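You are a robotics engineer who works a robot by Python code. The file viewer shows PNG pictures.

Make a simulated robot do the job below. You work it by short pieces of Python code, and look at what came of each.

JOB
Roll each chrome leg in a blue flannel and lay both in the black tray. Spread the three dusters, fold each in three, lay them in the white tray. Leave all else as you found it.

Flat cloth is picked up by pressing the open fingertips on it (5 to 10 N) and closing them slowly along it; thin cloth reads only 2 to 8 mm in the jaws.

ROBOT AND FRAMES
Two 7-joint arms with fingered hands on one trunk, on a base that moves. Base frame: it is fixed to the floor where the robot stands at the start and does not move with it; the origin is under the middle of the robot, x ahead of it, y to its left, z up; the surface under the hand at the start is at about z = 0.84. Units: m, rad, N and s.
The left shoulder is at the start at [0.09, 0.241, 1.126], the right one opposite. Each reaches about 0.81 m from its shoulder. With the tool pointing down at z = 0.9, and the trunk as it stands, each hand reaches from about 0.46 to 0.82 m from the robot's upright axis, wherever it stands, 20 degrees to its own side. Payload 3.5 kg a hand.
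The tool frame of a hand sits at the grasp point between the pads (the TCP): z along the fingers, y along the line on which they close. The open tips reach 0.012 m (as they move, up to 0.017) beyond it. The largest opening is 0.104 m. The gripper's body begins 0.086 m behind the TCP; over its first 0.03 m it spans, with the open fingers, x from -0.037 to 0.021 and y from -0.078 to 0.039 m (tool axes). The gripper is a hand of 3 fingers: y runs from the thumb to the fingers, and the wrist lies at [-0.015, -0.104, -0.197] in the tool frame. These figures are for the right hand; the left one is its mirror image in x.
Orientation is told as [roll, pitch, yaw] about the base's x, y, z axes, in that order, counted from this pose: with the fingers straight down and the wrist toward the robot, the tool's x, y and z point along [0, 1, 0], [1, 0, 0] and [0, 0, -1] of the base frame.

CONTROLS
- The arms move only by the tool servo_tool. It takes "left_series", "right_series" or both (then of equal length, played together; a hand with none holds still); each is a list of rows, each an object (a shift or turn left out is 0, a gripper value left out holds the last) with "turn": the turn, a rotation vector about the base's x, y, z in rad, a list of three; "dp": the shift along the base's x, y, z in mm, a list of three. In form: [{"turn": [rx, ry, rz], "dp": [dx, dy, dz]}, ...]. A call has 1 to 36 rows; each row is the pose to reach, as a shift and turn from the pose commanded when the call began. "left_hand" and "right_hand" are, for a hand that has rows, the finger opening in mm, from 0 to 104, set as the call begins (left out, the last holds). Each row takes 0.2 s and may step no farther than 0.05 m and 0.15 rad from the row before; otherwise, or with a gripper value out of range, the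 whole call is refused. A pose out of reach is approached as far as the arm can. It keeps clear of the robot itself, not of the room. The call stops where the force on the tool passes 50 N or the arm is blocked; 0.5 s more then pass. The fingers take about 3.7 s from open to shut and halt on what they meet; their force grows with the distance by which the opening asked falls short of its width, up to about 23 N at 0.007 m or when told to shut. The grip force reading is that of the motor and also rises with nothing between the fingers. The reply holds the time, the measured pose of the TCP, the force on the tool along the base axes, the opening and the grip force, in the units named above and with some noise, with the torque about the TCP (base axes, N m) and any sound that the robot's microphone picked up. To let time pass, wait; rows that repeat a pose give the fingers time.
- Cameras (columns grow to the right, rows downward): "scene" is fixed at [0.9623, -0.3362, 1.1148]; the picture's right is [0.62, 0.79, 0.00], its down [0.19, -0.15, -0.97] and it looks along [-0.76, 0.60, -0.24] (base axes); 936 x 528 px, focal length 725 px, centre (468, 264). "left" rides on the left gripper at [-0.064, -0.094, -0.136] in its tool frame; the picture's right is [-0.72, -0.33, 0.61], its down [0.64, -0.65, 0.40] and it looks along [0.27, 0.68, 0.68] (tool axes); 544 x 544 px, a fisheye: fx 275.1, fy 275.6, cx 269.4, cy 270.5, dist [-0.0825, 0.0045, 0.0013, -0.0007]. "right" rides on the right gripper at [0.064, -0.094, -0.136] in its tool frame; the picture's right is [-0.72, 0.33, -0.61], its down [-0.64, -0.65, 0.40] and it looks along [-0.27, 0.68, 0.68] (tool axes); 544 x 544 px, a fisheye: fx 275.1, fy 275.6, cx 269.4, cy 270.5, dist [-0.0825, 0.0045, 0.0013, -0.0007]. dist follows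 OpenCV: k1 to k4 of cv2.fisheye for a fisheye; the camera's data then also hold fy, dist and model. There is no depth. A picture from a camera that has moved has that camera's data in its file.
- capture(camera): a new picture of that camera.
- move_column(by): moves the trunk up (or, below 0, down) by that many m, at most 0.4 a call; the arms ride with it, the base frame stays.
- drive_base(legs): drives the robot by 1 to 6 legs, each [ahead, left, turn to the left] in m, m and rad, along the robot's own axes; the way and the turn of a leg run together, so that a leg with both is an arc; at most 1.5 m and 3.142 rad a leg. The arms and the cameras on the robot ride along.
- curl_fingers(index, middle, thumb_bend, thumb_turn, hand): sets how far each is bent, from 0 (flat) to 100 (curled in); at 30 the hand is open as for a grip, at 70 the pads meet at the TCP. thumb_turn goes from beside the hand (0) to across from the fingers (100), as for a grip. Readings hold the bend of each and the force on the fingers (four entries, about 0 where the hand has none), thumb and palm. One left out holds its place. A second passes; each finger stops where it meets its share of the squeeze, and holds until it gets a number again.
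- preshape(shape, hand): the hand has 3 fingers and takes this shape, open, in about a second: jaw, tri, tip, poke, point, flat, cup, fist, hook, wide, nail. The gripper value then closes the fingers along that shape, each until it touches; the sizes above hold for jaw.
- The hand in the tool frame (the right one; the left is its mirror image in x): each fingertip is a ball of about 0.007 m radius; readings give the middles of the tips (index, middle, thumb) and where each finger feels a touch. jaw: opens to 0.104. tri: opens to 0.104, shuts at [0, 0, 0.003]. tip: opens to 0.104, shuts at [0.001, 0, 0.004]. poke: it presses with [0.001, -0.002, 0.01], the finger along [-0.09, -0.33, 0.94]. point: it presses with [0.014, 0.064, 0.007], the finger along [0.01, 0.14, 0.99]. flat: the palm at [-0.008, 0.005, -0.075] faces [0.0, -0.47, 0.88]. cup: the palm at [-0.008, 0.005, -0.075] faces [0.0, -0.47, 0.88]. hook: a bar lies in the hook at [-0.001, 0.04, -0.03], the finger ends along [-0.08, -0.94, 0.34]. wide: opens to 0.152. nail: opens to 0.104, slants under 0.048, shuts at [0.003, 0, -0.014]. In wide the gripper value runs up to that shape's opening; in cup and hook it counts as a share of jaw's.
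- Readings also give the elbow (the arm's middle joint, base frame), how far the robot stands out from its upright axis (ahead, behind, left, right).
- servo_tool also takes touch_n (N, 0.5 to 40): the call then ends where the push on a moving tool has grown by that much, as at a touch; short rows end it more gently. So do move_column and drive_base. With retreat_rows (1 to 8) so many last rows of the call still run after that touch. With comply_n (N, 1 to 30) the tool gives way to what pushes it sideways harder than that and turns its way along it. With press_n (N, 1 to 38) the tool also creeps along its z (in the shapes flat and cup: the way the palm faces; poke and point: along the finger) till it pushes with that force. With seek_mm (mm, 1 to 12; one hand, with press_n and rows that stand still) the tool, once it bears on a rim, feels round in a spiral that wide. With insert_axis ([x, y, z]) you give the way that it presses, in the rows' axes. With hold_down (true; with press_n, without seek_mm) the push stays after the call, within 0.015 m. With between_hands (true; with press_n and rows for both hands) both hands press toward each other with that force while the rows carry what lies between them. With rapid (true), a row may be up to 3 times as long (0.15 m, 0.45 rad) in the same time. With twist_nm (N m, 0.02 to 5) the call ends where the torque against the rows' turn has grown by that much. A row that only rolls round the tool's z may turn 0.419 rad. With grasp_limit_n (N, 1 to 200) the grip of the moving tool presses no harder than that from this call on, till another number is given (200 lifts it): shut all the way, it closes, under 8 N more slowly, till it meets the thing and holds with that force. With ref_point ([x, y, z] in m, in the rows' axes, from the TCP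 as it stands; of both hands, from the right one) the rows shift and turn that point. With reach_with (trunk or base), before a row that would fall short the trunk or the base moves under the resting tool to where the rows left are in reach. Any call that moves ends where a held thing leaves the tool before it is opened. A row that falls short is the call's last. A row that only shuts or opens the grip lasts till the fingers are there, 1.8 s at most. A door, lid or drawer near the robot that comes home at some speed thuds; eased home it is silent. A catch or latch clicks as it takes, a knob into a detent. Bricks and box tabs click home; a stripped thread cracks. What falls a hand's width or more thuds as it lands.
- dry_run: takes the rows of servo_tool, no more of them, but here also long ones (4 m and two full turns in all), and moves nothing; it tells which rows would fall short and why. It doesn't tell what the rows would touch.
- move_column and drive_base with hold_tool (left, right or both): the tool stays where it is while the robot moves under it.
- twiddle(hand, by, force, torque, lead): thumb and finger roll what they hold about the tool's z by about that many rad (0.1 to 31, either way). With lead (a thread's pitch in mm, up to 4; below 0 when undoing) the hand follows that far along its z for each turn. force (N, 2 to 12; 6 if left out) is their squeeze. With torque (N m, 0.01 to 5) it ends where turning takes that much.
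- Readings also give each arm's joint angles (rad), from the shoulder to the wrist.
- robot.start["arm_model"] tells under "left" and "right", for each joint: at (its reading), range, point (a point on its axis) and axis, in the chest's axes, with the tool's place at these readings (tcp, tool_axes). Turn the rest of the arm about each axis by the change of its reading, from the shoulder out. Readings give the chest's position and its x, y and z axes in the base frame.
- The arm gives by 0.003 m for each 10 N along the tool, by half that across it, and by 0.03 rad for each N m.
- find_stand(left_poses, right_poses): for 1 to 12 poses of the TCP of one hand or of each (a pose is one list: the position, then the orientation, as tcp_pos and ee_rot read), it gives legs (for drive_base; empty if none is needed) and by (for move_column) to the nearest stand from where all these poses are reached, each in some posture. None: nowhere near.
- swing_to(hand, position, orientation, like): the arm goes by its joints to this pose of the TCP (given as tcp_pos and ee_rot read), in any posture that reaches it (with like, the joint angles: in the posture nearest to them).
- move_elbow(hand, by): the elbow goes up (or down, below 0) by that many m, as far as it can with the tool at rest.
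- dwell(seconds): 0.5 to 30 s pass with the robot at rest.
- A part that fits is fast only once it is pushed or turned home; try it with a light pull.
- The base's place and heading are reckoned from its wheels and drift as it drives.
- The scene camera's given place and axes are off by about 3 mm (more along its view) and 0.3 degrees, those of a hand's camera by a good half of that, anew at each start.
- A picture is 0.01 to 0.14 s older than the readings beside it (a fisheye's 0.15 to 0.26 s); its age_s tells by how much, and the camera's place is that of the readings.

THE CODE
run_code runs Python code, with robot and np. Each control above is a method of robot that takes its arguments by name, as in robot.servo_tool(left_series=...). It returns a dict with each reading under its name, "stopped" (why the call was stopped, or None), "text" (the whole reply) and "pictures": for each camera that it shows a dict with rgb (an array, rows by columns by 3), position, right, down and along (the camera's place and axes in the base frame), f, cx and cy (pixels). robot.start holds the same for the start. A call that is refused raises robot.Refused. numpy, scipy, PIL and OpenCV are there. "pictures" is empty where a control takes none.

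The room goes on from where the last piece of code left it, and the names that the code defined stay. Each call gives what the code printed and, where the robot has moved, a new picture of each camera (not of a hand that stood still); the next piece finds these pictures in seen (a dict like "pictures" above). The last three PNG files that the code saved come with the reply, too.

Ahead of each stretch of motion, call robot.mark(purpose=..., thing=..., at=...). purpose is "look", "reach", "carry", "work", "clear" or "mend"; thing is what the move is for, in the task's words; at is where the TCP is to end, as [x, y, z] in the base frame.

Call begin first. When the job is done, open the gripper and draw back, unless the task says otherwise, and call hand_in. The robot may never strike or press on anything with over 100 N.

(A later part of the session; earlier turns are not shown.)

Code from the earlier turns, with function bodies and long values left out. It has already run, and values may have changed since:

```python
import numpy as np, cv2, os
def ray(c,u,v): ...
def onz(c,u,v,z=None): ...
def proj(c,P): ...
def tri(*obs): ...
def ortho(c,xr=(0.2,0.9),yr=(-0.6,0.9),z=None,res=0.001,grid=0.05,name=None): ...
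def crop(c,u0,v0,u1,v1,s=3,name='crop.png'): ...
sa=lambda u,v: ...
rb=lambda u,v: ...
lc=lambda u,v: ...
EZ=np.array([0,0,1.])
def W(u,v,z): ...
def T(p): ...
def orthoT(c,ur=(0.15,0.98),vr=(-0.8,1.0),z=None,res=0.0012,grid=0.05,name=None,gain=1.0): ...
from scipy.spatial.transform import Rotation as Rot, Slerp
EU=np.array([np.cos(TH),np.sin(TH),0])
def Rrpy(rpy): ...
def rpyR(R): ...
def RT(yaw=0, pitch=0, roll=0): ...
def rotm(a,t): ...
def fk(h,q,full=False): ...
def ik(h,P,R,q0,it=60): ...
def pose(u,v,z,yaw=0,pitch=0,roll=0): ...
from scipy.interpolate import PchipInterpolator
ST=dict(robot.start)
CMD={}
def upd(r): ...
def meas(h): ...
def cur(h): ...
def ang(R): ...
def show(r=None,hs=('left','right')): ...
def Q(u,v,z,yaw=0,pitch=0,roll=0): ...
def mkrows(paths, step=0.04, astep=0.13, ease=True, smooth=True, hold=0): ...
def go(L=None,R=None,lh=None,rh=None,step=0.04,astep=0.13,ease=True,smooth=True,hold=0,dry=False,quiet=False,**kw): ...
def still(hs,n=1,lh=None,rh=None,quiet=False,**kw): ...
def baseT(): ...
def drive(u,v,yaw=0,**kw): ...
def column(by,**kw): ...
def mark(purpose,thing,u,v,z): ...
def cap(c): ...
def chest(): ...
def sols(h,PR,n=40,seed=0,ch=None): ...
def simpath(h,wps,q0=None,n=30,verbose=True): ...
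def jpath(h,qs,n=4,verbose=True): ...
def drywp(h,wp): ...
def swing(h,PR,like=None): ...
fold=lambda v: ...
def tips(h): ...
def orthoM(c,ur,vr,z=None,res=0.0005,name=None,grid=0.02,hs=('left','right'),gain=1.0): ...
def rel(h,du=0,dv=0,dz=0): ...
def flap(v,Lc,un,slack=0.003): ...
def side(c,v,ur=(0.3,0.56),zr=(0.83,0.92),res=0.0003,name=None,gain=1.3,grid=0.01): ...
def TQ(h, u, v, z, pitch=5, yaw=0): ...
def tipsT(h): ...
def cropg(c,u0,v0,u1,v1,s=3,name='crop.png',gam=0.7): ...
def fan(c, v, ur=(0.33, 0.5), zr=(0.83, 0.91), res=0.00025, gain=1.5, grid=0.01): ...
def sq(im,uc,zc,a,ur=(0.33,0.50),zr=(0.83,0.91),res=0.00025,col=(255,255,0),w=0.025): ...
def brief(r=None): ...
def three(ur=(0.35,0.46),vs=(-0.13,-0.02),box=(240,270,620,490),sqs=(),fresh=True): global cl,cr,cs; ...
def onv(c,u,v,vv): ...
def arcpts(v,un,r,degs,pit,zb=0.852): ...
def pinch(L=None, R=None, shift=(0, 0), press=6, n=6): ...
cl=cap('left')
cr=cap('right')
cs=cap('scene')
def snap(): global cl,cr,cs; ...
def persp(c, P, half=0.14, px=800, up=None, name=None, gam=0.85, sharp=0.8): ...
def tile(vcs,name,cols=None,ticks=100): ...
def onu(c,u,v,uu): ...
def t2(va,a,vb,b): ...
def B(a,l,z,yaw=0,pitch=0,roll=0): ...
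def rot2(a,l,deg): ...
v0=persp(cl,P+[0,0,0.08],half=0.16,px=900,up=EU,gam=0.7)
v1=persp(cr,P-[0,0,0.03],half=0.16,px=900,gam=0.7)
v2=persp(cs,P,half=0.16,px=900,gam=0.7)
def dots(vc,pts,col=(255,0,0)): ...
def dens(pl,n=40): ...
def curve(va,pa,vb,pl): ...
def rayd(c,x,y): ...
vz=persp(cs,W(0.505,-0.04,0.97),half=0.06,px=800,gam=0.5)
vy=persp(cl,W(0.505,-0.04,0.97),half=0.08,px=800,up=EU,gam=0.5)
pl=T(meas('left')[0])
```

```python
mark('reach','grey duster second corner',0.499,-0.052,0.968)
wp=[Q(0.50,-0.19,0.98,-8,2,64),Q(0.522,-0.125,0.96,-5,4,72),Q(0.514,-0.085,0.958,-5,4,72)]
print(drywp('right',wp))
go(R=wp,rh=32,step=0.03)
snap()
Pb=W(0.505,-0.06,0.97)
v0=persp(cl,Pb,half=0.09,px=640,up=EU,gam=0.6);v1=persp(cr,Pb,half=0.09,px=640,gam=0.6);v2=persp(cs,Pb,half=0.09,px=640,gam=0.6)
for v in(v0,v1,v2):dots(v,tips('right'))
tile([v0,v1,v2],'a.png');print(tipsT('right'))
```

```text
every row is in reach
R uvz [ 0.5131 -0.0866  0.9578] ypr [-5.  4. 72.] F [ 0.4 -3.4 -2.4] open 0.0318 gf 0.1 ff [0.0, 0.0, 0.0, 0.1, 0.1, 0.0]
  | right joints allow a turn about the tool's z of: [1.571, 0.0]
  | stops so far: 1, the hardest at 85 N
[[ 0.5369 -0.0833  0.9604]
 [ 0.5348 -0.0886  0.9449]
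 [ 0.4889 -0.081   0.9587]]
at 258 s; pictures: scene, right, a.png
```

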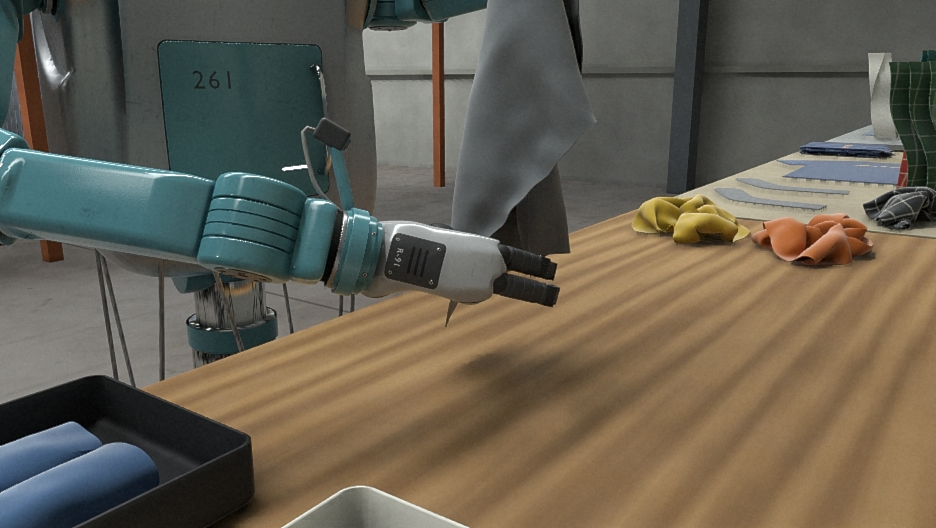

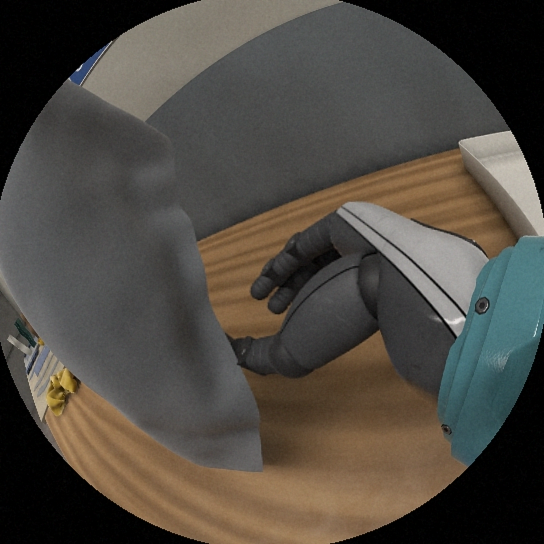

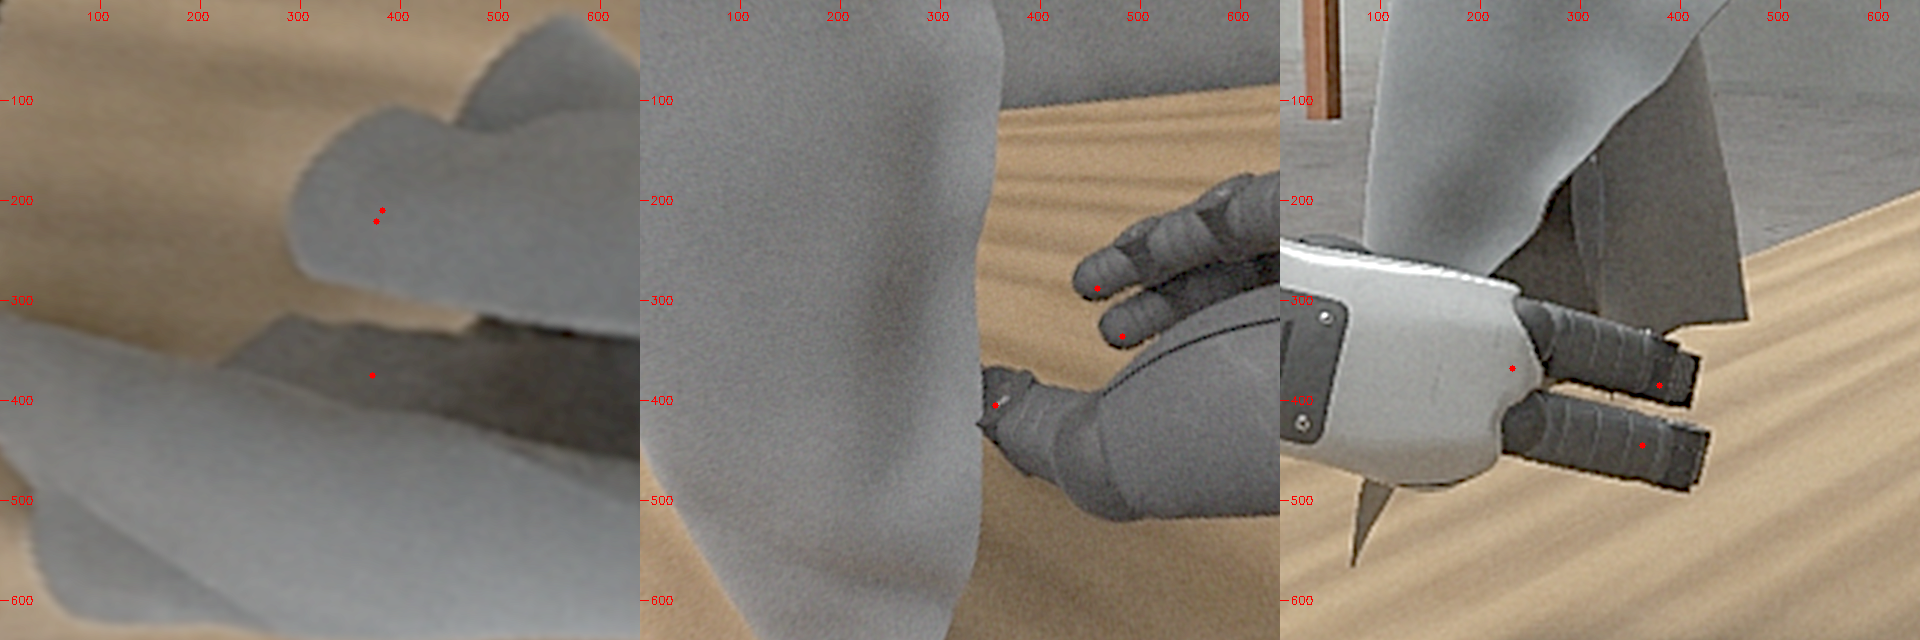

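```python
go(R=[Q(0.509,-0.062,0.963,-4,4,72),Q(0.504,-0.046,0.970,-4,4,72)],step=0.012)
snap()
v0=persp(cl,Pb,half=0.09,px=640,up=EU,gam=0.6);v1=persp(cr,Pb,half=0.09,px=640,gam=0.6);v2=persp(cs,Pb,half=0.09,px=640,gam=0.6)
for v in(v0,v1,v2):dots(v,tips('right'))
tile([v0,v1,v2],'a.png');print(tipsT('right'))
```

```text
R uvz [ 0.5041 -0.0474  0.9695] ypr [-4.2  4.  72.1] F [-0.8 -3.4 -2.6] open 0.0318 gf 0.0 ff [0.0, 0.0, 0.0, 0.0, 0.0, 0.0]
  | right joints allow a turn about the tool's z of: [0.0, 0.0]
  | stops so far: 1, the hardest at 85 N
[[ 0.5278 -0.0438  0.9721]
 [ 0.5257 -0.0491  0.9566]
 [ 0.4798 -0.0422  0.9704]]
at 260 s; pictures: scene, right, a.png
```

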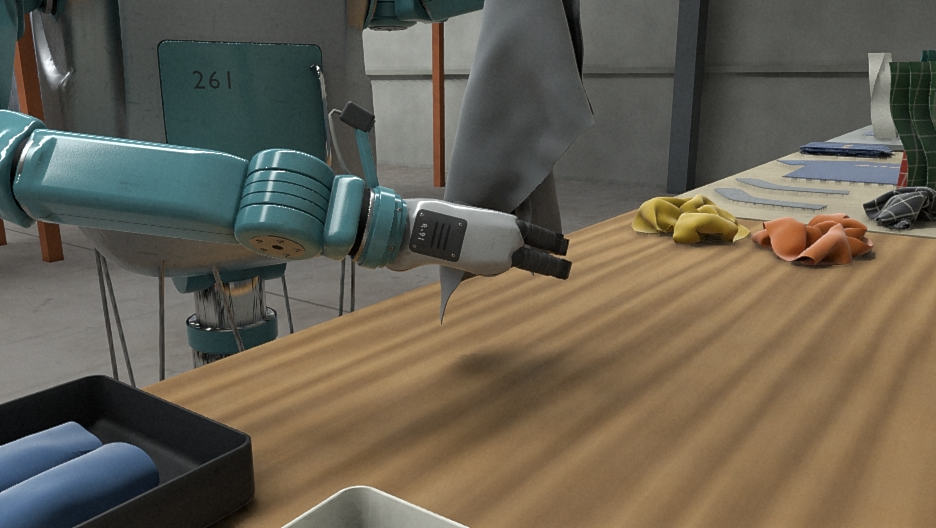

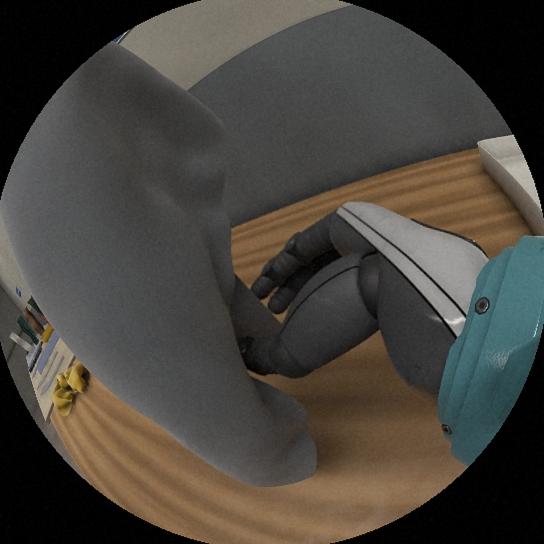

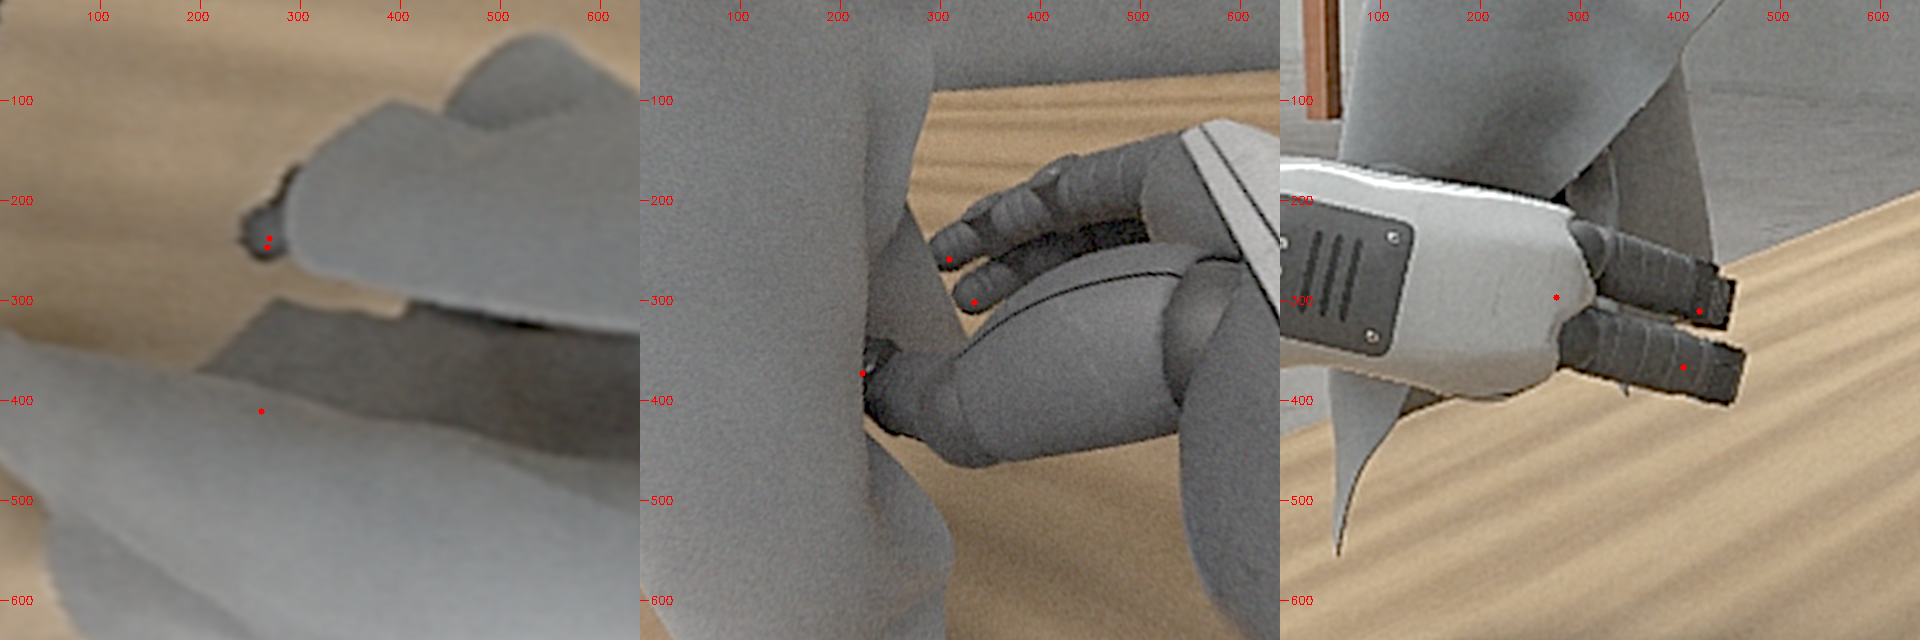

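```python
Bp,e=t2(v0,(278,297),v2,(347,394));print(Bp,e)
tgt=Q(0.505,max(-0.046,Bp[1]+0.011),0.970,-4,4,72)
go(R=[tgt],rh=0,step=0.003,ease=False,hold=5)
snap()
v0=persp(cl,Pb,half=0.09,px=640,up=EU,gam=0.6);v1=persp(cr,Pb,half=0.09,px=640,gam=0.6);v2=persp(cs,Pb,half=0.09,px=640,gam=0.6)
for v in(v0,v1,v2):dots(v,tips('right'))
tile([v0,v1,v2],'a.png');print(tipsT('right'),np.linalg.norm(meas('left')[0]-meas('right')[0]))
```

```text
[ 0.5115 -0.0556  0.9483] [0.0002, 0.0002]
R uvz [ 0.5049 -0.0448  0.9695] ypr [-4.2  4.  72.1] F [-7.6 -9.6 -2.3] open 0.0 gf 23.0 ff [0.1, 0.1, 0.0, 0.0, 0.0, 0.1]
  | right joints allow a turn about the tool's z of: [0.0, 0.0]
  | stops so far: 1, the hardest at 85 N
[[ 0.5084 -0.0393  0.9741]
 [ 0.506  -0.0465  0.9568]
 [ 0.5    -0.0424  0.9678]] 0.3473062769372301
at 263 s; pictures: scene, right, a.png
```

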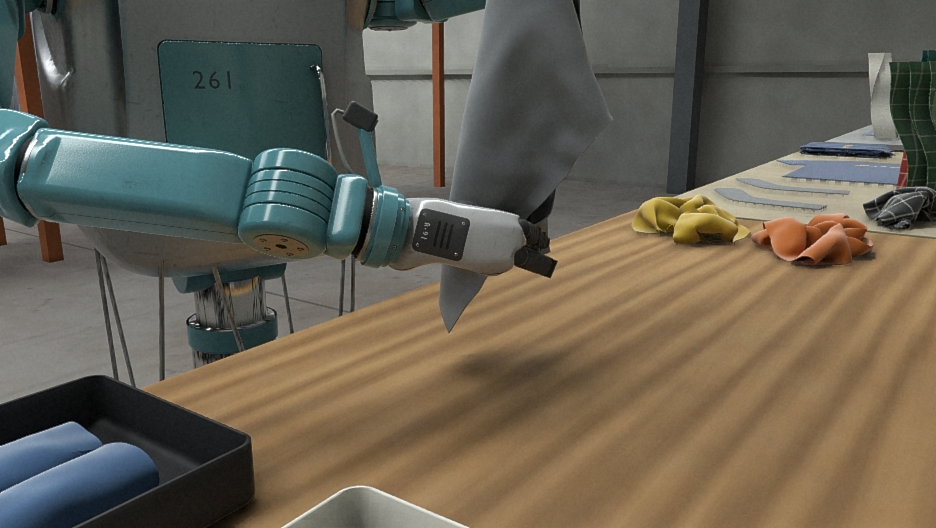

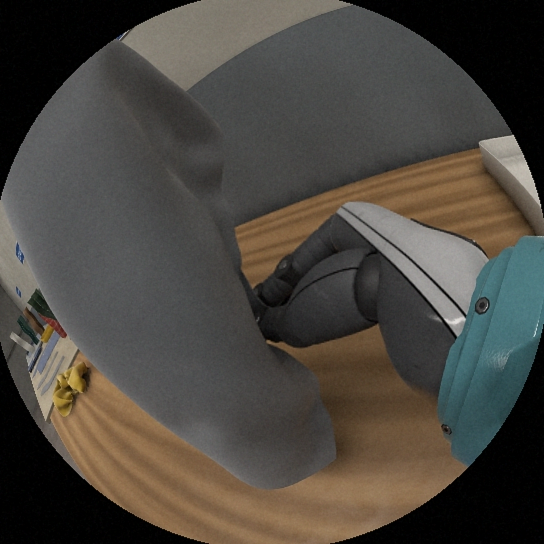

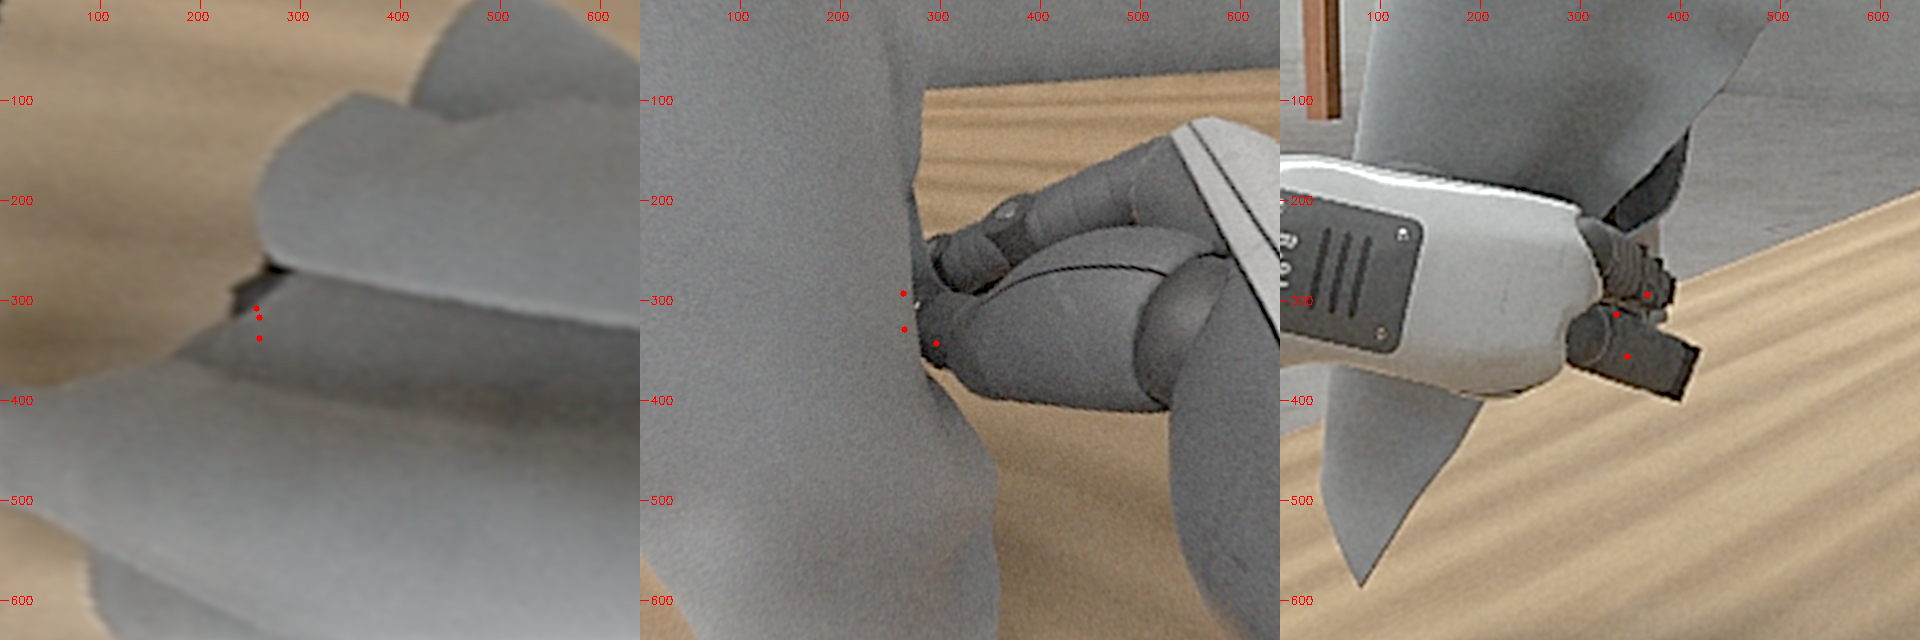

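```python
print(ST['left_joint angles'],ST['right_joint angles'],T(ST['right_elbow']))
m=robot.start['arm_model']['right'];print(np.array(m['tool_axes']),m['axis'][6],m['point'][6],m['tcp'])
```

```text
[1.705, 0.354, -0.616, 0.916, 1.972, -1.724, -0.822] [1.047, 0.326, -1.311, 1.299, -1.192, 0.3, -2.714] [ 0.1479 -0.361   1.073 ]
[[-0.003   1.     -0.0004]
 [ 0.9803  0.003   0.1976]
 [ 0.1976  0.0002 -0.9803]] [0.7478, 0.002, -0.664] [0.2809, 0.0103, 0.1572] [0.3811, 0.0256, 0.021]
at 263 s; pictures: none, as the robot has not moved
```

```python
from scipy.optimize import least_squares
def fkw(h,q):
    cp,ca=chest();p,R,pts,ax=fk(h,q,True);return cp+ca@p,ca@R,cp+ca@pts[3],ca@ax[6],cp+ca@pts[5]
def jpath(h,keys,n=200):
    # keys: [(s,(u,v,z),(j5,j6,j7),elbow z)], first key is now
    q=np.array(ST[h+'_joint angles'],float);p0,R0_,e0,_,_=fkw(h,q)
    keys=[(0,T(p0),q[4:],e0[2])]+keys
    S=[k[0] for k in keys];I=PchipInterpolator(S,np.array([np.r_[k[1],k[2],k[3]] for k in keys]));out=[]
    for s in np.linspace(0,S[-1],n):
        x=I(s);P=W(*x[:3]);qq=q.copy()
        def f(a):
            p,R,e,_,_=fkw(h,np.r_[a,x[3:6]]);return np.r_[(p-P)*10,(e[2]-x[6])*1,(a-qq[:4])*0.02]
        q=np.r_[least_squares(f,q[:4]).x,x[3:6]];out.append(q)
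    return np.linspace(0,S[-1],n),np.array(out)
def rows_of(h,poses):
    p0,Rc=cur(h)
    return [{'dp':[round(float(x),2) for x in (p-p0)*1000],'turn':[round(float(x),4) for x in Rot.from_matrix(R@Rc.T).as_rotvec()]} for p,R in poses]
keys=[(0.2,(0.455,-0.075,1.02),(-1.2,0.0,-1.9),1.09),(0.45,(0.43,-0.13,1.12),(-1.0,-0.45,-0.6),1.14),(0.75,(0.42,-0.15,1.16),(0.1,-0.85,0.9),1.22),(1.0,(0.40,-0.17,1.16),(0.85,-1.35,1.9),1.27)]
S,Qs=jpath('right',keys)
for i in range(0,200,18):
    p,R,e,ax,wr=fkw('right',Qs[i]);print(round(S[i],2),Qs[i].round(2),T(p).round(3),'flange',T(ax).round(2),'z',T(R[:,2]).round(2),'y',T(R[:,1]).round(2),'wr',T(wr).round(2))
p,R,e,ax,wr=fkw('right',Qs[-1]);print(ang(R))
Rs=Rot.from_matrix([fkw('right',q)[1] for q in Qs]);cum=np.r_[0,np.cumsum((Rs[1:]*Rs[:-1].inv()).magnitude())];print(cum[::20].round(2),cum[-1])
print(T(fkw('right',Qs[0])[0]),T(meas('right')[0]))
```

```text
0.0 [ 1.05  0.33 -1.31  1.3  -1.19  0.3  -2.71] [ 0.505 -0.045  0.969] flange [ 0.64  0.71 -0.29] z [ 0.05  0.95 -0.31] y [ 0.99 -0.07 -0.07] wr [ 0.39 -0.23  1.02]
0.09 [ 1.05  0.46 -1.39  1.5  -1.2   0.17 -2.37] [ 0.478 -0.057  0.989] flange [ 0.66  0.71 -0.24] z [ 0.1   0.99 -0.11] y [ 0.96 -0.13 -0.26] wr [ 0.35 -0.24  1.02]
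0.18 [ 1.06  0.57 -1.46  1.66 -1.2   0.03 -1.99] [ 0.458 -0.072  1.014] flange [ 0.69  0.7  -0.19] z [0.21 0.97 0.13] y [ 0.87 -0.12 -0.48] wr [ 0.32 -0.25  1.03]
0.27 [ 1.1   0.66 -1.53  1.81 -1.18 -0.13 -1.55] [ 0.446 -0.091  1.048] flange [ 0.73  0.68 -0.11] z [0.37 0.85 0.39] y [ 0.72  0.01 -0.7 ] wr [ 0.29 -0.25  1.04]
0.36 [ 1.16  0.73 -1.6   1.97 -1.1  -0.3  -1.07] [ 0.436 -0.114  1.09 ] flange [ 0.76  0.65 -0.01] z [0.56 0.58 0.59] y [ 0.52  0.31 -0.8 ] wr [ 0.26 -0.25  1.06]
0.45 [ 1.25  0.77 -1.67  2.1  -1.   -0.45 -0.59] [ 0.43 -0.13  1.12] flange [0.79 0.61 0.07] z [0.75 0.27 0.6 ] y [ 0.31  0.66 -0.69] wr [ 0.24 -0.24  1.08]
0.54 [ 1.36  0.79 -1.7   2.23 -0.76 -0.58 -0.12] [ 0.426 -0.138  1.138] flange [0.82 0.57 0.08] z [0.94 0.   0.35] y [ 0.12  0.94 -0.33] wr [ 0.22 -0.23  1.12]
0.63 [ 1.46  0.8  -1.64  2.33 -0.38 -0.69  0.34] [ 0.424 -0.143  1.152] flange [0.87 0.49 0.03] z [ 0.99 -0.11 -0.1 ] y [0.13 0.97 0.19] wr [ 0.22 -0.22  1.17]
0.72 [ 1.56  0.8  -1.56  2.36  0.01 -0.81  0.78] [ 0.421 -0.148  1.16 ] flange [ 0.92  0.4  -0.07] z [ 0.86 -0.06 -0.52] y [0.39 0.73 0.56] wr [ 0.22 -0.22  1.21]
0.81 [ 1.64  0.78 -1.52  2.35  0.31 -0.96  1.18] [ 0.416 -0.155  1.16 ] flange [ 0.94  0.28 -0.22] z [ 0.66  0.08 -0.75] y [0.68 0.36 0.63] wr [ 0.22 -0.22  1.24]
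0.9 [ 1.72  0.76 -1.48  2.33  0.58 -1.14  1.54] [ 0.409 -0.162  1.16 ] flange [ 0.91  0.15 -0.39] z [ 0.48  0.23 -0.85] y [ 0.88 -0.05  0.48] wr [ 0.22 -0.22  1.27]
0.99 [ 1.78  0.71 -1.44  2.28  0.84 -1.34  1.88] [ 0.401 -0.17   1.16 ] flange [ 0.83  0.02 -0.56] z [ 0.37  0.35 -0.86] y [ 0.88 -0.42  0.21] wr [ 0.23 -0.21  1.3 ]
[-26.6495 -11.2286  28.6176]
[0.   0.33 0.73 1.26 1.88 2.53 3.31 4.07 4.72 5.3 ] 5.800937466768986
[ 0.505  -0.0448  0.9695] [ 0.5049 -0.0448  0.9695]
at 263 s; pictures: none, as the robot has not moved
```

```python
def lpath(s,pr):
    I=PchipInterpolator([0,0.2,0.45,0.75,1.0],np.array([[0.347,90,0,-114.6,-27.2],[0.335,66,5,-95,-27],[0.325,33,15,-70,-26],[0.325,9,22,-55,-24],[0.328,0,22,-48,-22]]))
    d,el,hd,yaw,pt=I(s);el,hd=np.radians([el,hd]);t=T(pr)+d*np.array([np.cos(el)*np.cos(hd),np.cos(el)*np.sin(hd),np.sin(el)]);return Q(*t,yaw,pt)
N=46
tt=np.arange(1,N+1)/N;a=0.05;vm=1/(1-a);ss=np.where(tt<a,vm*tt*tt/(2*a),np.where(tt>1-a,1-vm*(1-tt)**2/(2*a),vm*(tt-a/2)))
sv=np.interp(ss*cum[-1],cum,S)
Rp=[fkw('right',np.array([np.interp(s,S,Qs[:,j]) for j in range(7)]))[:2] for s in sv]
Lp=[lpath(s,r[0]) for s,r in zip(sv,Rp)]
print(max(np.linalg.norm(Rot.from_matrix(b[1]@a_[1].T).as_rotvec()) for a_,b in zip(Rp[:-1],Rp[1:])))
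for i in range(0,N,5):print(i,round(sv[i],2),T(Lp[i][0]),T(Rp[i][0]))
r=robot.dry_run(left_series=rows_of('left',Lp[1::2]),right_series=rows_of('right',Rp[1::2]));print(r['text'])
```

```text
0.13274987723475673
0 0.01 [ 0.5089 -0.046   1.3176] [ 0.5018 -0.046   0.9714]
5 0.18 [ 0.5811 -0.0621  1.3266] [ 0.4581 -0.0715  1.014 ]
10 0.31 [ 0.6459 -0.0671  1.3215] [ 0.4412 -0.1007  1.0658]
15 0.42 [ 0.6853 -0.0628  1.3054] [ 0.4319 -0.1254  1.1112]
20 0.52 [ 0.7054 -0.0504  1.2781] [ 0.4272 -0.1359  1.1333]
25 0.6 [ 0.7143 -0.0378  1.2533] [ 0.4248 -0.1413  1.1479]
30 0.69 [ 0.7176 -0.0296  1.2282] [ 0.4224 -0.146   1.1576]
35 0.79 [ 0.717  -0.032   1.2006] [ 0.4179 -0.1528  1.16  ]
40 0.9 [ 0.7117 -0.0396  1.1742] [ 0.4094 -0.1618  1.16  ]
45 1.0 [ 0.7041 -0.0471  1.16  ] [ 0.4  -0.17  1.16]
left hand would fall short: row 5, 6, 7, 8, 9 (row 5: the arm is stretched; short by 0.007 m and 0.017 rad; another posture of the arm reaches the last pose; with reach_with the robot looks for a place from which the rows are in reach)
right hand would fall short: row 13, 14, 15, 16 (row 13: joint 5, 7 at its end (1 is at the shoulder); short by 0.001 m and 0.785 rad; another posture of the arm reaches the last pose; with reach_with the robot looks for a place from which the rows are in reach)
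left fingertips at the last pose, as now bent (base frame): [[0.687, 0.155, 1.158], [0.695, 0.168, 1.158], [0.678, 0.166, 1.153]]
right fingertips at the last pose, as now bent (base frame): [[0.436, -0.04, 1.16], [0.434, -0.056, 1.152], [0.429, -0.045, 1.156]]
at 265 s; pictures: scene
```

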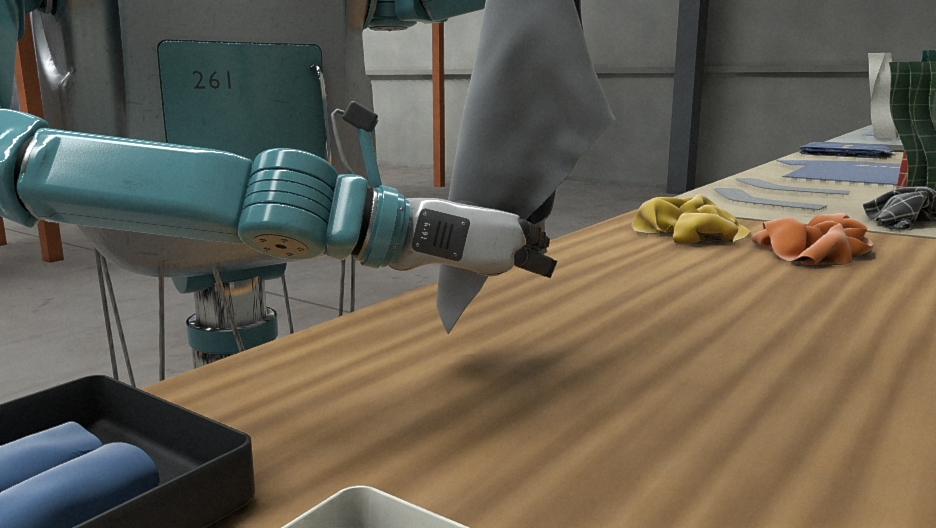

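```python
def build(keys,N=46):
    global S,Qs,cum,sv,Rp,Lp
    S,Qs=jpath('right',keys)
    Rs=Rot.from_matrix([fkw('right',q)[1] for q in Qs]);cum=np.r_[0,np.cumsum((Rs[1:]*Rs[:-1].inv()).magnitude())]
    tt=np.arange(1,N+1)/N;a=0.04;vm=1/(1-a);ss=np.where(tt<a,vm*tt*tt/(2*a),np.where(tt>1-a,1-vm*(1-tt)**2/(2*a),vm*(tt-a/2)))
    sv=np.interp(ss*cum[-1],cum,S)
    Rp=[fkw('right',np.array([np.interp(s,S,Qs[:,j]) for j in range(7)]))[:2] for s in sv]
    Lp=[lpath(s,r[0]) for s,r in zip(sv,Rp)]
    print('max step',max(np.linalg.norm(Rot.from_matrix(b[1]@a_[1].T).as_rotvec()) for a_,b in zip(Rp[:-1],Rp[1:])))
def lpath(s,pr):
    I=PchipInterpolator([0,0.2,0.45,0.75,1.0],np.array([[0.347,90,0,-114.6,-27.2],[0.332,68,8,-85,-29],[0.322,34,22,-60,-28],[0.325,9,25,-52,-25],[0.328,0,22,-48,-22]]))
    d,el,hd,yaw,pt=I(s);el,hd=np.radians([el,hd]);t=T(pr)+d*np.array([np.cos(el)*np.cos(hd),np.cos(el)*np.sin(hd),np.sin(el)]);return Q(*t,yaw,pt)
for k1 in [(0.15,(0.475,-0.06,0.995),(-1.19,-0.35,-2.45),1.085),(0.15,(0.475,-0.06,0.995),(-1.0,-0.35,-2.5),1.11),(0.15,(0.475,-0.06,0.995),(-0.8,-0.3,-2.7),1.11)]:
    keys=[k1,(0.45,(0.43,-0.13,1.10),(-0.6,-0.55,-0.9),1.15),(0.75,(0.42,-0.15,1.16),(0.2,-0.85,0.8),1.22),(1.0,(0.40,-0.17,1.16),(0.85,-1.35,1.9),1.27)]
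    build(keys)
    idx=list(range(24))+list(range(25,46,2))
    r=robot.dry_run(left_series=rows_of('left',[Lp[i] for i in idx]),right_series=rows_of('right',[Rp[i] for i in idx]));print('\n'.join(l[:170] for l in r['text'].split('\n') if 'fingertips' not in l))
```

```text
max step 0.1364986526148327
right hand would fall short: row 25, 26, 27, 28 (row 25: joint 5, 7 at its end (1 is at the shoulder); short by 0.001 m and 0.733 rad; another posture of the arm reaches 
max step 0.1354825004668475
right hand would fall short: row 25, 26, 27, 28 (row 25: joint 5, 7 at its end (1 is at the shoulder); short by 0.001 m and 0.733 rad; another posture of the arm reaches 
max step 0.1340191528477276
right hand would fall short: row 25, 26, 27, 28 (row 25: joint 5, 7 at its end (1 is at the shoulder); short by 0.0 m and 0.716 rad; another posture of the arm reaches th
at 265 s; pictures: scene
```

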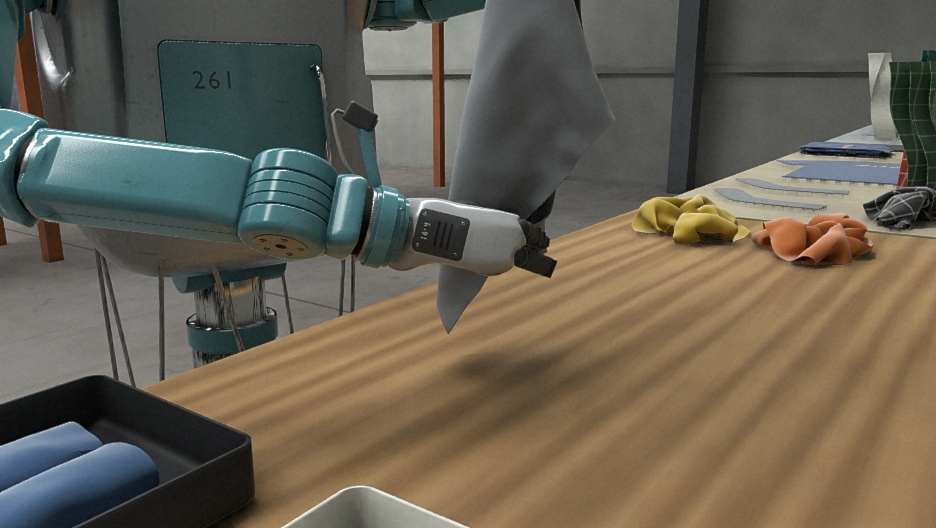

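```python
def rows_of(h,poses):
    p0,Rc=cur(h);out=[];pv=np.zeros(3)
    for p,R in poses:
        rv=Rot.from_matrix(R@Rc.T).as_rotvec();n=np.linalg.norm(rv)
        if n>1e-6:
            alt=rv*(1-2*np.pi/n)
            if np.linalg.norm(alt-pv)<np.linalg.norm(rv-pv): rv=alt
        pv=rv;out.append({'dp':[round(float(x),2) for x in (p-p0)*1000],'turn':[round(float(x),4) for x in rv]})
    return out
for k1 in [(0.15,(0.475,-0.06,0.995),(-1.19,-0.35,-2.45),1.085),(0.15,(0.475,-0.06,0.995),(-0.8,-0.3,-2.7),1.11),(0.15,(0.475,-0.06,0.995),(-1.0,-0.35,-2.5),1.11)]:
    keys=[k1,(0.45,(0.43,-0.13,1.10),(-0.6,-0.55,-0.9),1.15),(0.75,(0.42,-0.15,1.16),(0.2,-0.85,0.8),1.22),(1.0,(0.40,-0.17,1.16),(0.85,-1.35,1.9),1.27)]
    build(keys)
    idx=list(range(24))+list(range(25,46,2))
    r=robot.dry_run(left_series=rows_of('left',[Lp[i] for i in idx]),right_series=rows_of('right',[Rp[i] for i in idx]));print('\n'.join(l[:170] for l in r['text'].split('\n') if 'fingertips' not in l))
for i in range(0,46,4):print(i,round(sv[i],2),T(Lp[i][0]),T(Rp[i][0]),round(np.linalg.norm(Lp[i][0]-Rp[i][0]),3),T(Rp[i][1][:,2]).round(2))
```

```text
max step 0.1364986526148327
every row is in reach
max step 0.1340191528477276
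every row is in reach
max step 0.1354825004668475
every row is in reach
0 0.02 [ 0.5108 -0.0457  1.3168] [ 0.5018 -0.0457  0.9712] 0.346 [ 0.08  0.95 -0.3 ]
4 0.19 [ 0.5849 -0.0515  1.3164] [ 0.4678 -0.067   1.0056] 0.333 [0.33 0.94 0.  ]
8 0.28 [ 0.6242 -0.0511  1.3134] [ 0.4517 -0.0899  1.0375] 0.328 [0.45 0.84 0.3 ]
12 0.35 [ 0.6515 -0.0434  1.3029] [ 0.4403 -0.11    1.066 ] 0.324 [0.61 0.63 0.49]
16 0.42 [ 0.6707 -0.0335  1.2873] [ 0.4322 -0.1257  1.0912] 0.322 [0.78 0.35 0.52]
20 0.5 [ 0.6869 -0.0256  1.2698] [ 0.4279 -0.1342  1.1121] 0.322 [0.92 0.09 0.38]
24 0.57 [ 0.6989 -0.0188  1.2539] [ 0.4255 -0.1394  1.1319] 0.323 [ 0.99 -0.08  0.11]
28 0.64 [ 0.7067 -0.0142  1.2377] [ 0.4237 -0.1435  1.1487] 0.324 [ 0.97 -0.14 -0.22]
32 0.72 [ 0.7106 -0.0133  1.219 ] [ 0.4213 -0.1479  1.159 ] 0.325 [ 0.85 -0.08 -0.53]
36 0.8 [ 0.7106 -0.0182  1.1962] [ 0.4169 -0.1541  1.16  ] 0.326 [ 0.66  0.05 -0.75]
40 0.9 [ 0.7082 -0.0291  1.1749] [ 0.4098 -0.1613  1.16  ] 0.327 [ 0.48  0.22 -0.85]
44 0.99 [ 0.7044 -0.0457  1.1606] [ 0.4007 -0.1694  1.16  ] 0.328 [ 0.37  0.34 -0.86]
at 265 s; pictures: scene
```

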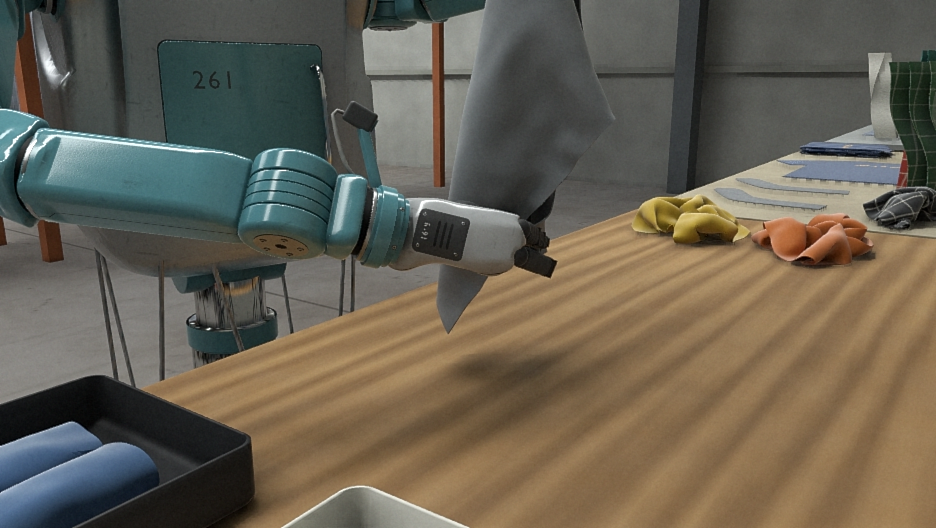

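```python
def play(L=None,R=None,**kw):
    a={}
    if L:a['left_series']=rows_of('left',L)
    if R:a['right_series']=rows_of('right',R)
    r=upd(robot.servo_tool(**a,**kw))
    for h,w in(('left',L),('right',R)):
        if w:
            if r.get('stopped') or np.linalg.norm(meas(h)[0]-w[-1][0])>0.006: CMD.pop(h,None)
            else: CMD[h]=w[-1]
    show(r);return r
mark('work','grey duster',0.428,-0.134,1.11)
play(Lp[:20],Rp[:20])
print(ST['left_joint angles'],ST['right_joint angles'])
```

```text
L uvz [ 0.6834 -0.0275  1.2745] ypr [-58.9 -28.    0. ] F [-1.6 -2.   1. ] open 0.0 gf 23.2 ff [0.0, 0.1, 0.1, 0.0, 0.0, 0.0]
R uvz [ 0.4278 -0.133   1.1065] ypr [  73.4   42.5 -126.2] F [-0.  -1.9 -4.6] open 0.0 gf 22.6 ff [0.1, 0.0, 0.0, 0.1, 0.0, 0.0]
  | left joints allow a turn about the tool's z of: [0.349, -1.92]
  | right joints allow a turn about the tool's z of: [4.363, -2.618]
  | stops so far: 1, the hardest at 85 N
[1.634, 0.515, -0.789, 1.045, 1.421, -1.1, -0.297] [0.881, 0.728, -1.215, 2.203, -0.112, -0.452, -1.424]
at 270 s; pictures: scene, right, left
```

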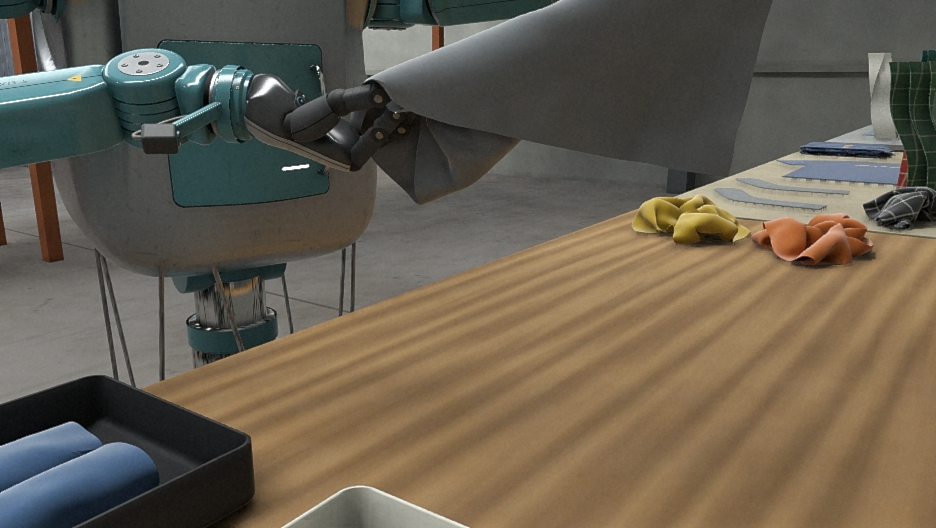

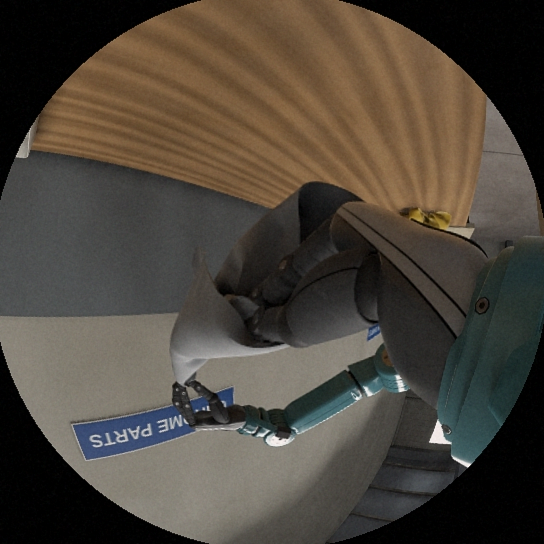

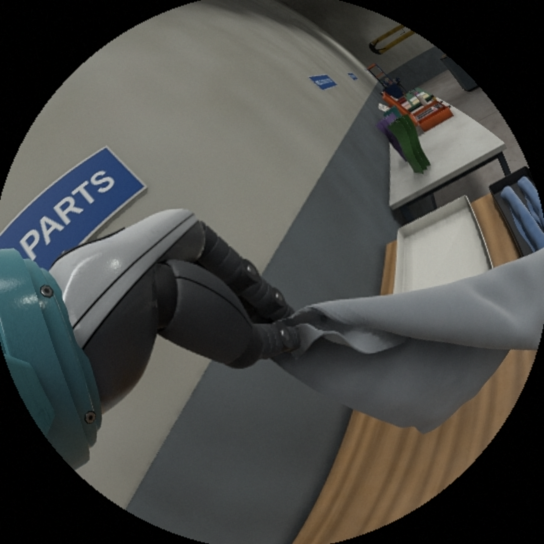

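```python
snap()
pr=meas('right')[0];pl=meas('left')[0]
v1=persp(cr,pr+W(0.04,0.02,0.0),half=0.16,px=900,up=EZ,gam=0.6);v2=persp(cs,pr+W(0.05,0.03,-0.01),half=0.14,px=900,gam=0.6)
v0=persp(cl,(pr+pl)/2+W(0.05,0,-0.02),half=0.24,px=900,up=EZ,gam=0.7)
tile([v1,v2],'a.png');tile([v0],'b.png');print(T(cl['position']),T(cr['position']))
```

```text
[0.5535 0.0664 1.3504] [ 0.3128 -0.2641  1.0722]
at 270 s; pictures: a.png, b.png
```

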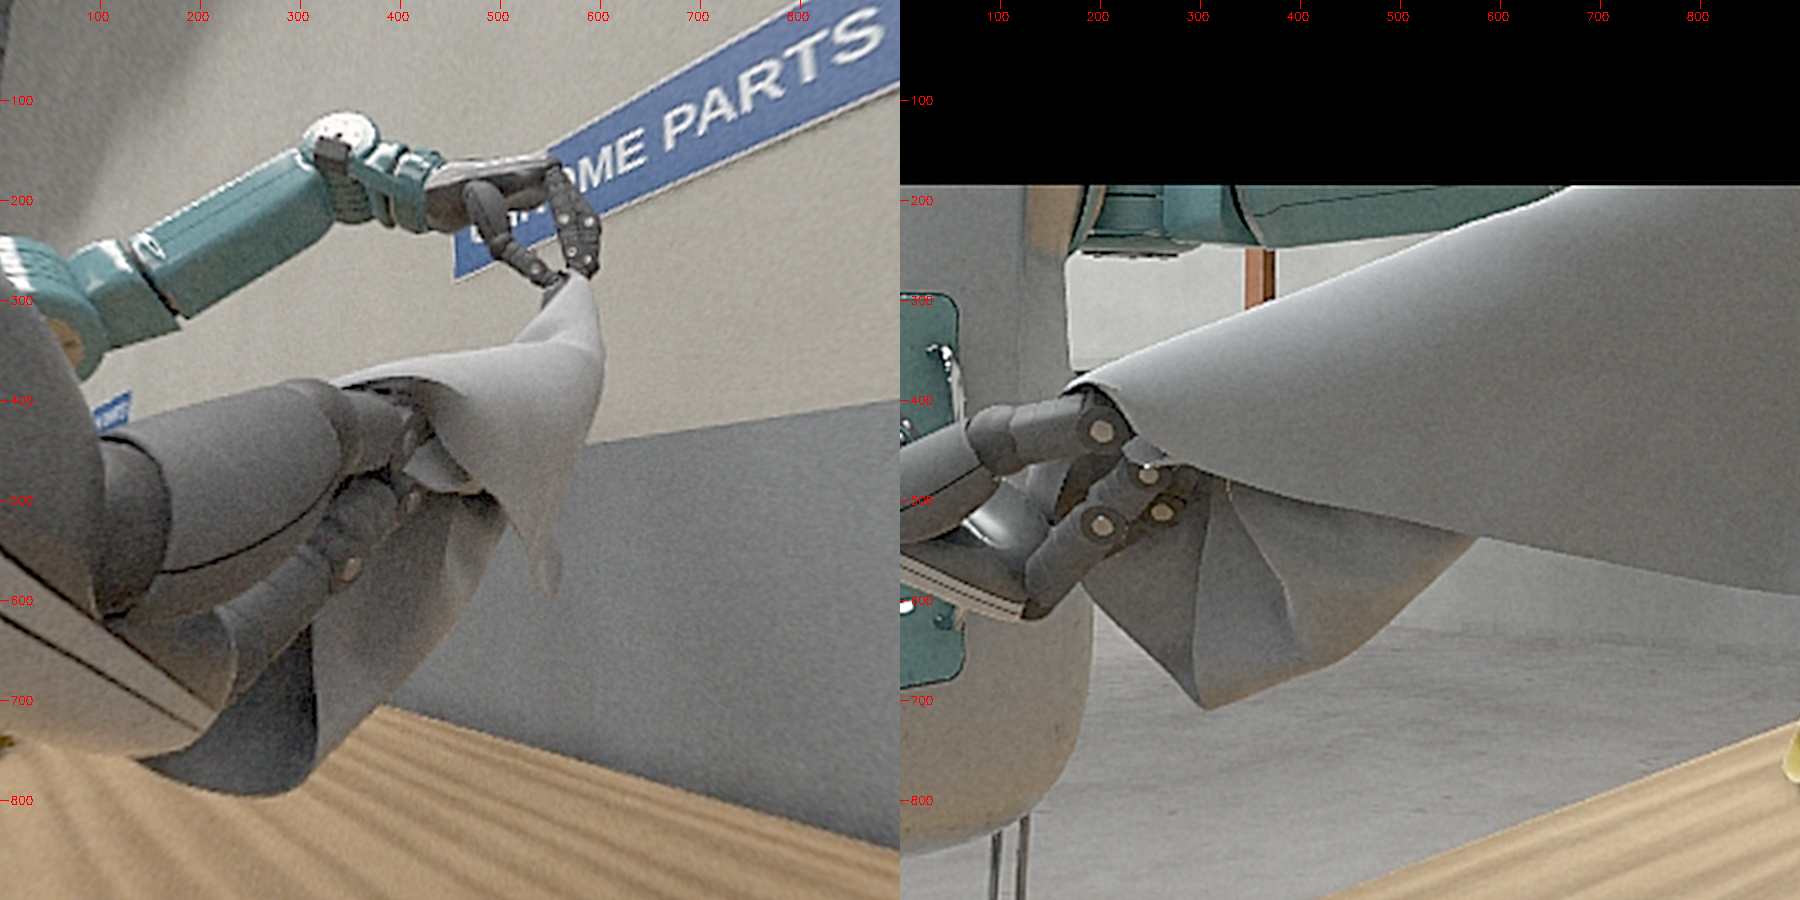

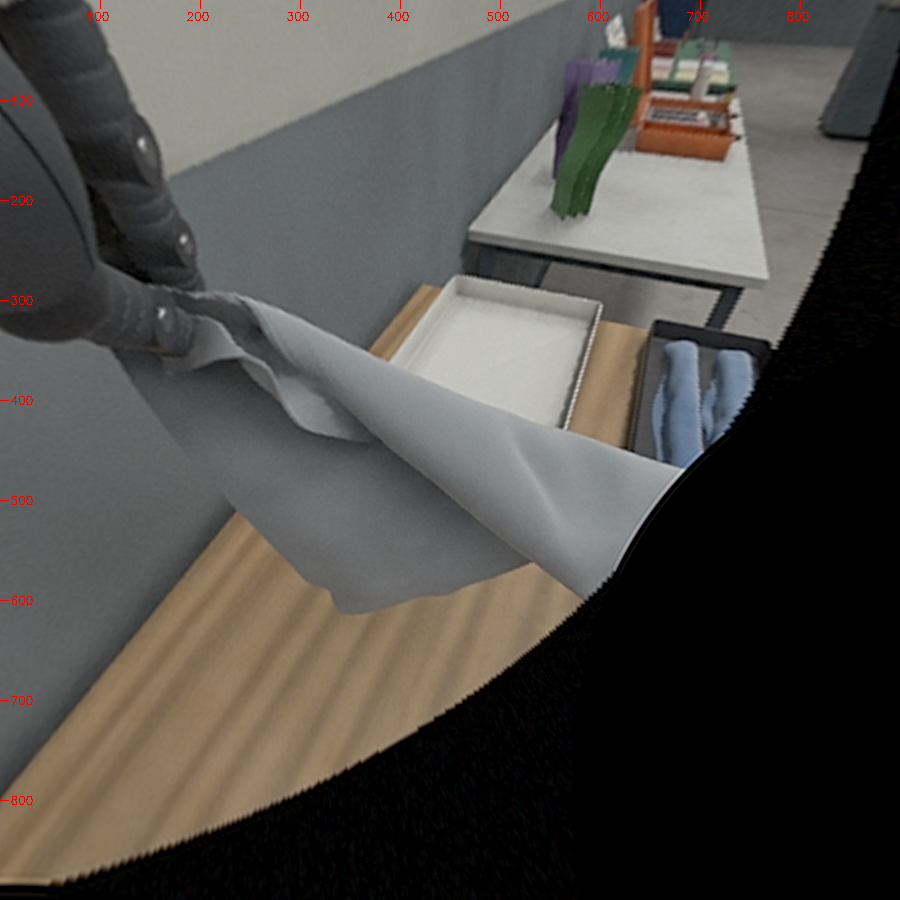

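```python
q=np.array(ST['right_joint angles']);p,R,e,ax,wr=fkw('right',q);print(T(ax),T(R[:,1]),T(R[:,2]))
p0,R0r=cur('right');pl0,Rl0=cur('left');N=26
tt=np.arange(1,N+1)/N;a=0.06;vm=1/(1-a);ss=np.where(tt<a,vm*tt*tt/(2*a),np.where(tt>1-a,1-vm*(1-tt)**2/(2*a),vm*(tt-a/2)))
Rp2=[(p0+W(0.0,0.0,0.01)*s,Rot.from_rotvec(ax*3.4*s).as_matrix()@R0r) for s in ss]
dl=(p0-pl0)/np.linalg.norm(p0-pl0)
Lp2=[(pl0+(dl*0.035+W(0,0,0.01))*min(1,s*5),Rl0) for s in ss]
r=robot.dry_run(left_series=rows_of('left',Lp2),right_series=rows_of('right',Rp2));print(r['text'].split('\n')[0])
if r['text'].startswith('every'):
    play(Lp2,Rp2);print(ST['left_joint angles'],ST['right_joint angles'])
```

```text
[ 0.8357  0.546  -0.0584] [ 0.2111  0.7069 -0.6751] [0.8874 0.1509 0.4356]
every row is in reach
L uvz [ 0.6561 -0.0384  1.2669] ypr [-58.9 -28.    0. ] F [-0.4 -2.1  0.4] open 0.0 gf 23.4 ff [0.0, 0.0, 0.0, 0.1, 0.1, 0.1]
R uvz [ 0.4288 -0.1331  1.1168] ypr [-12.  -27.7  61.8] F [-0.1 -2.9 -3.3] open 0.0 gf 23.5 ff [0.0, 0.0, 0.0, 0.1, 0.0, 0.0]
  | left joints allow a turn about the tool's z of: [0.698, -2.094]
  | right joints allow a turn about the tool's z of: [2.443, -3.316]
  | stops so far: 1, the hardest at 85 N
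[1.58, 0.562, -0.799, 1.239, 1.37, -1.087, -0.148] [0.45, 0.225, -0.311, 2.08, 0.948, -0.871, 0.52]
at 275 s; pictures: scene, right, left
```

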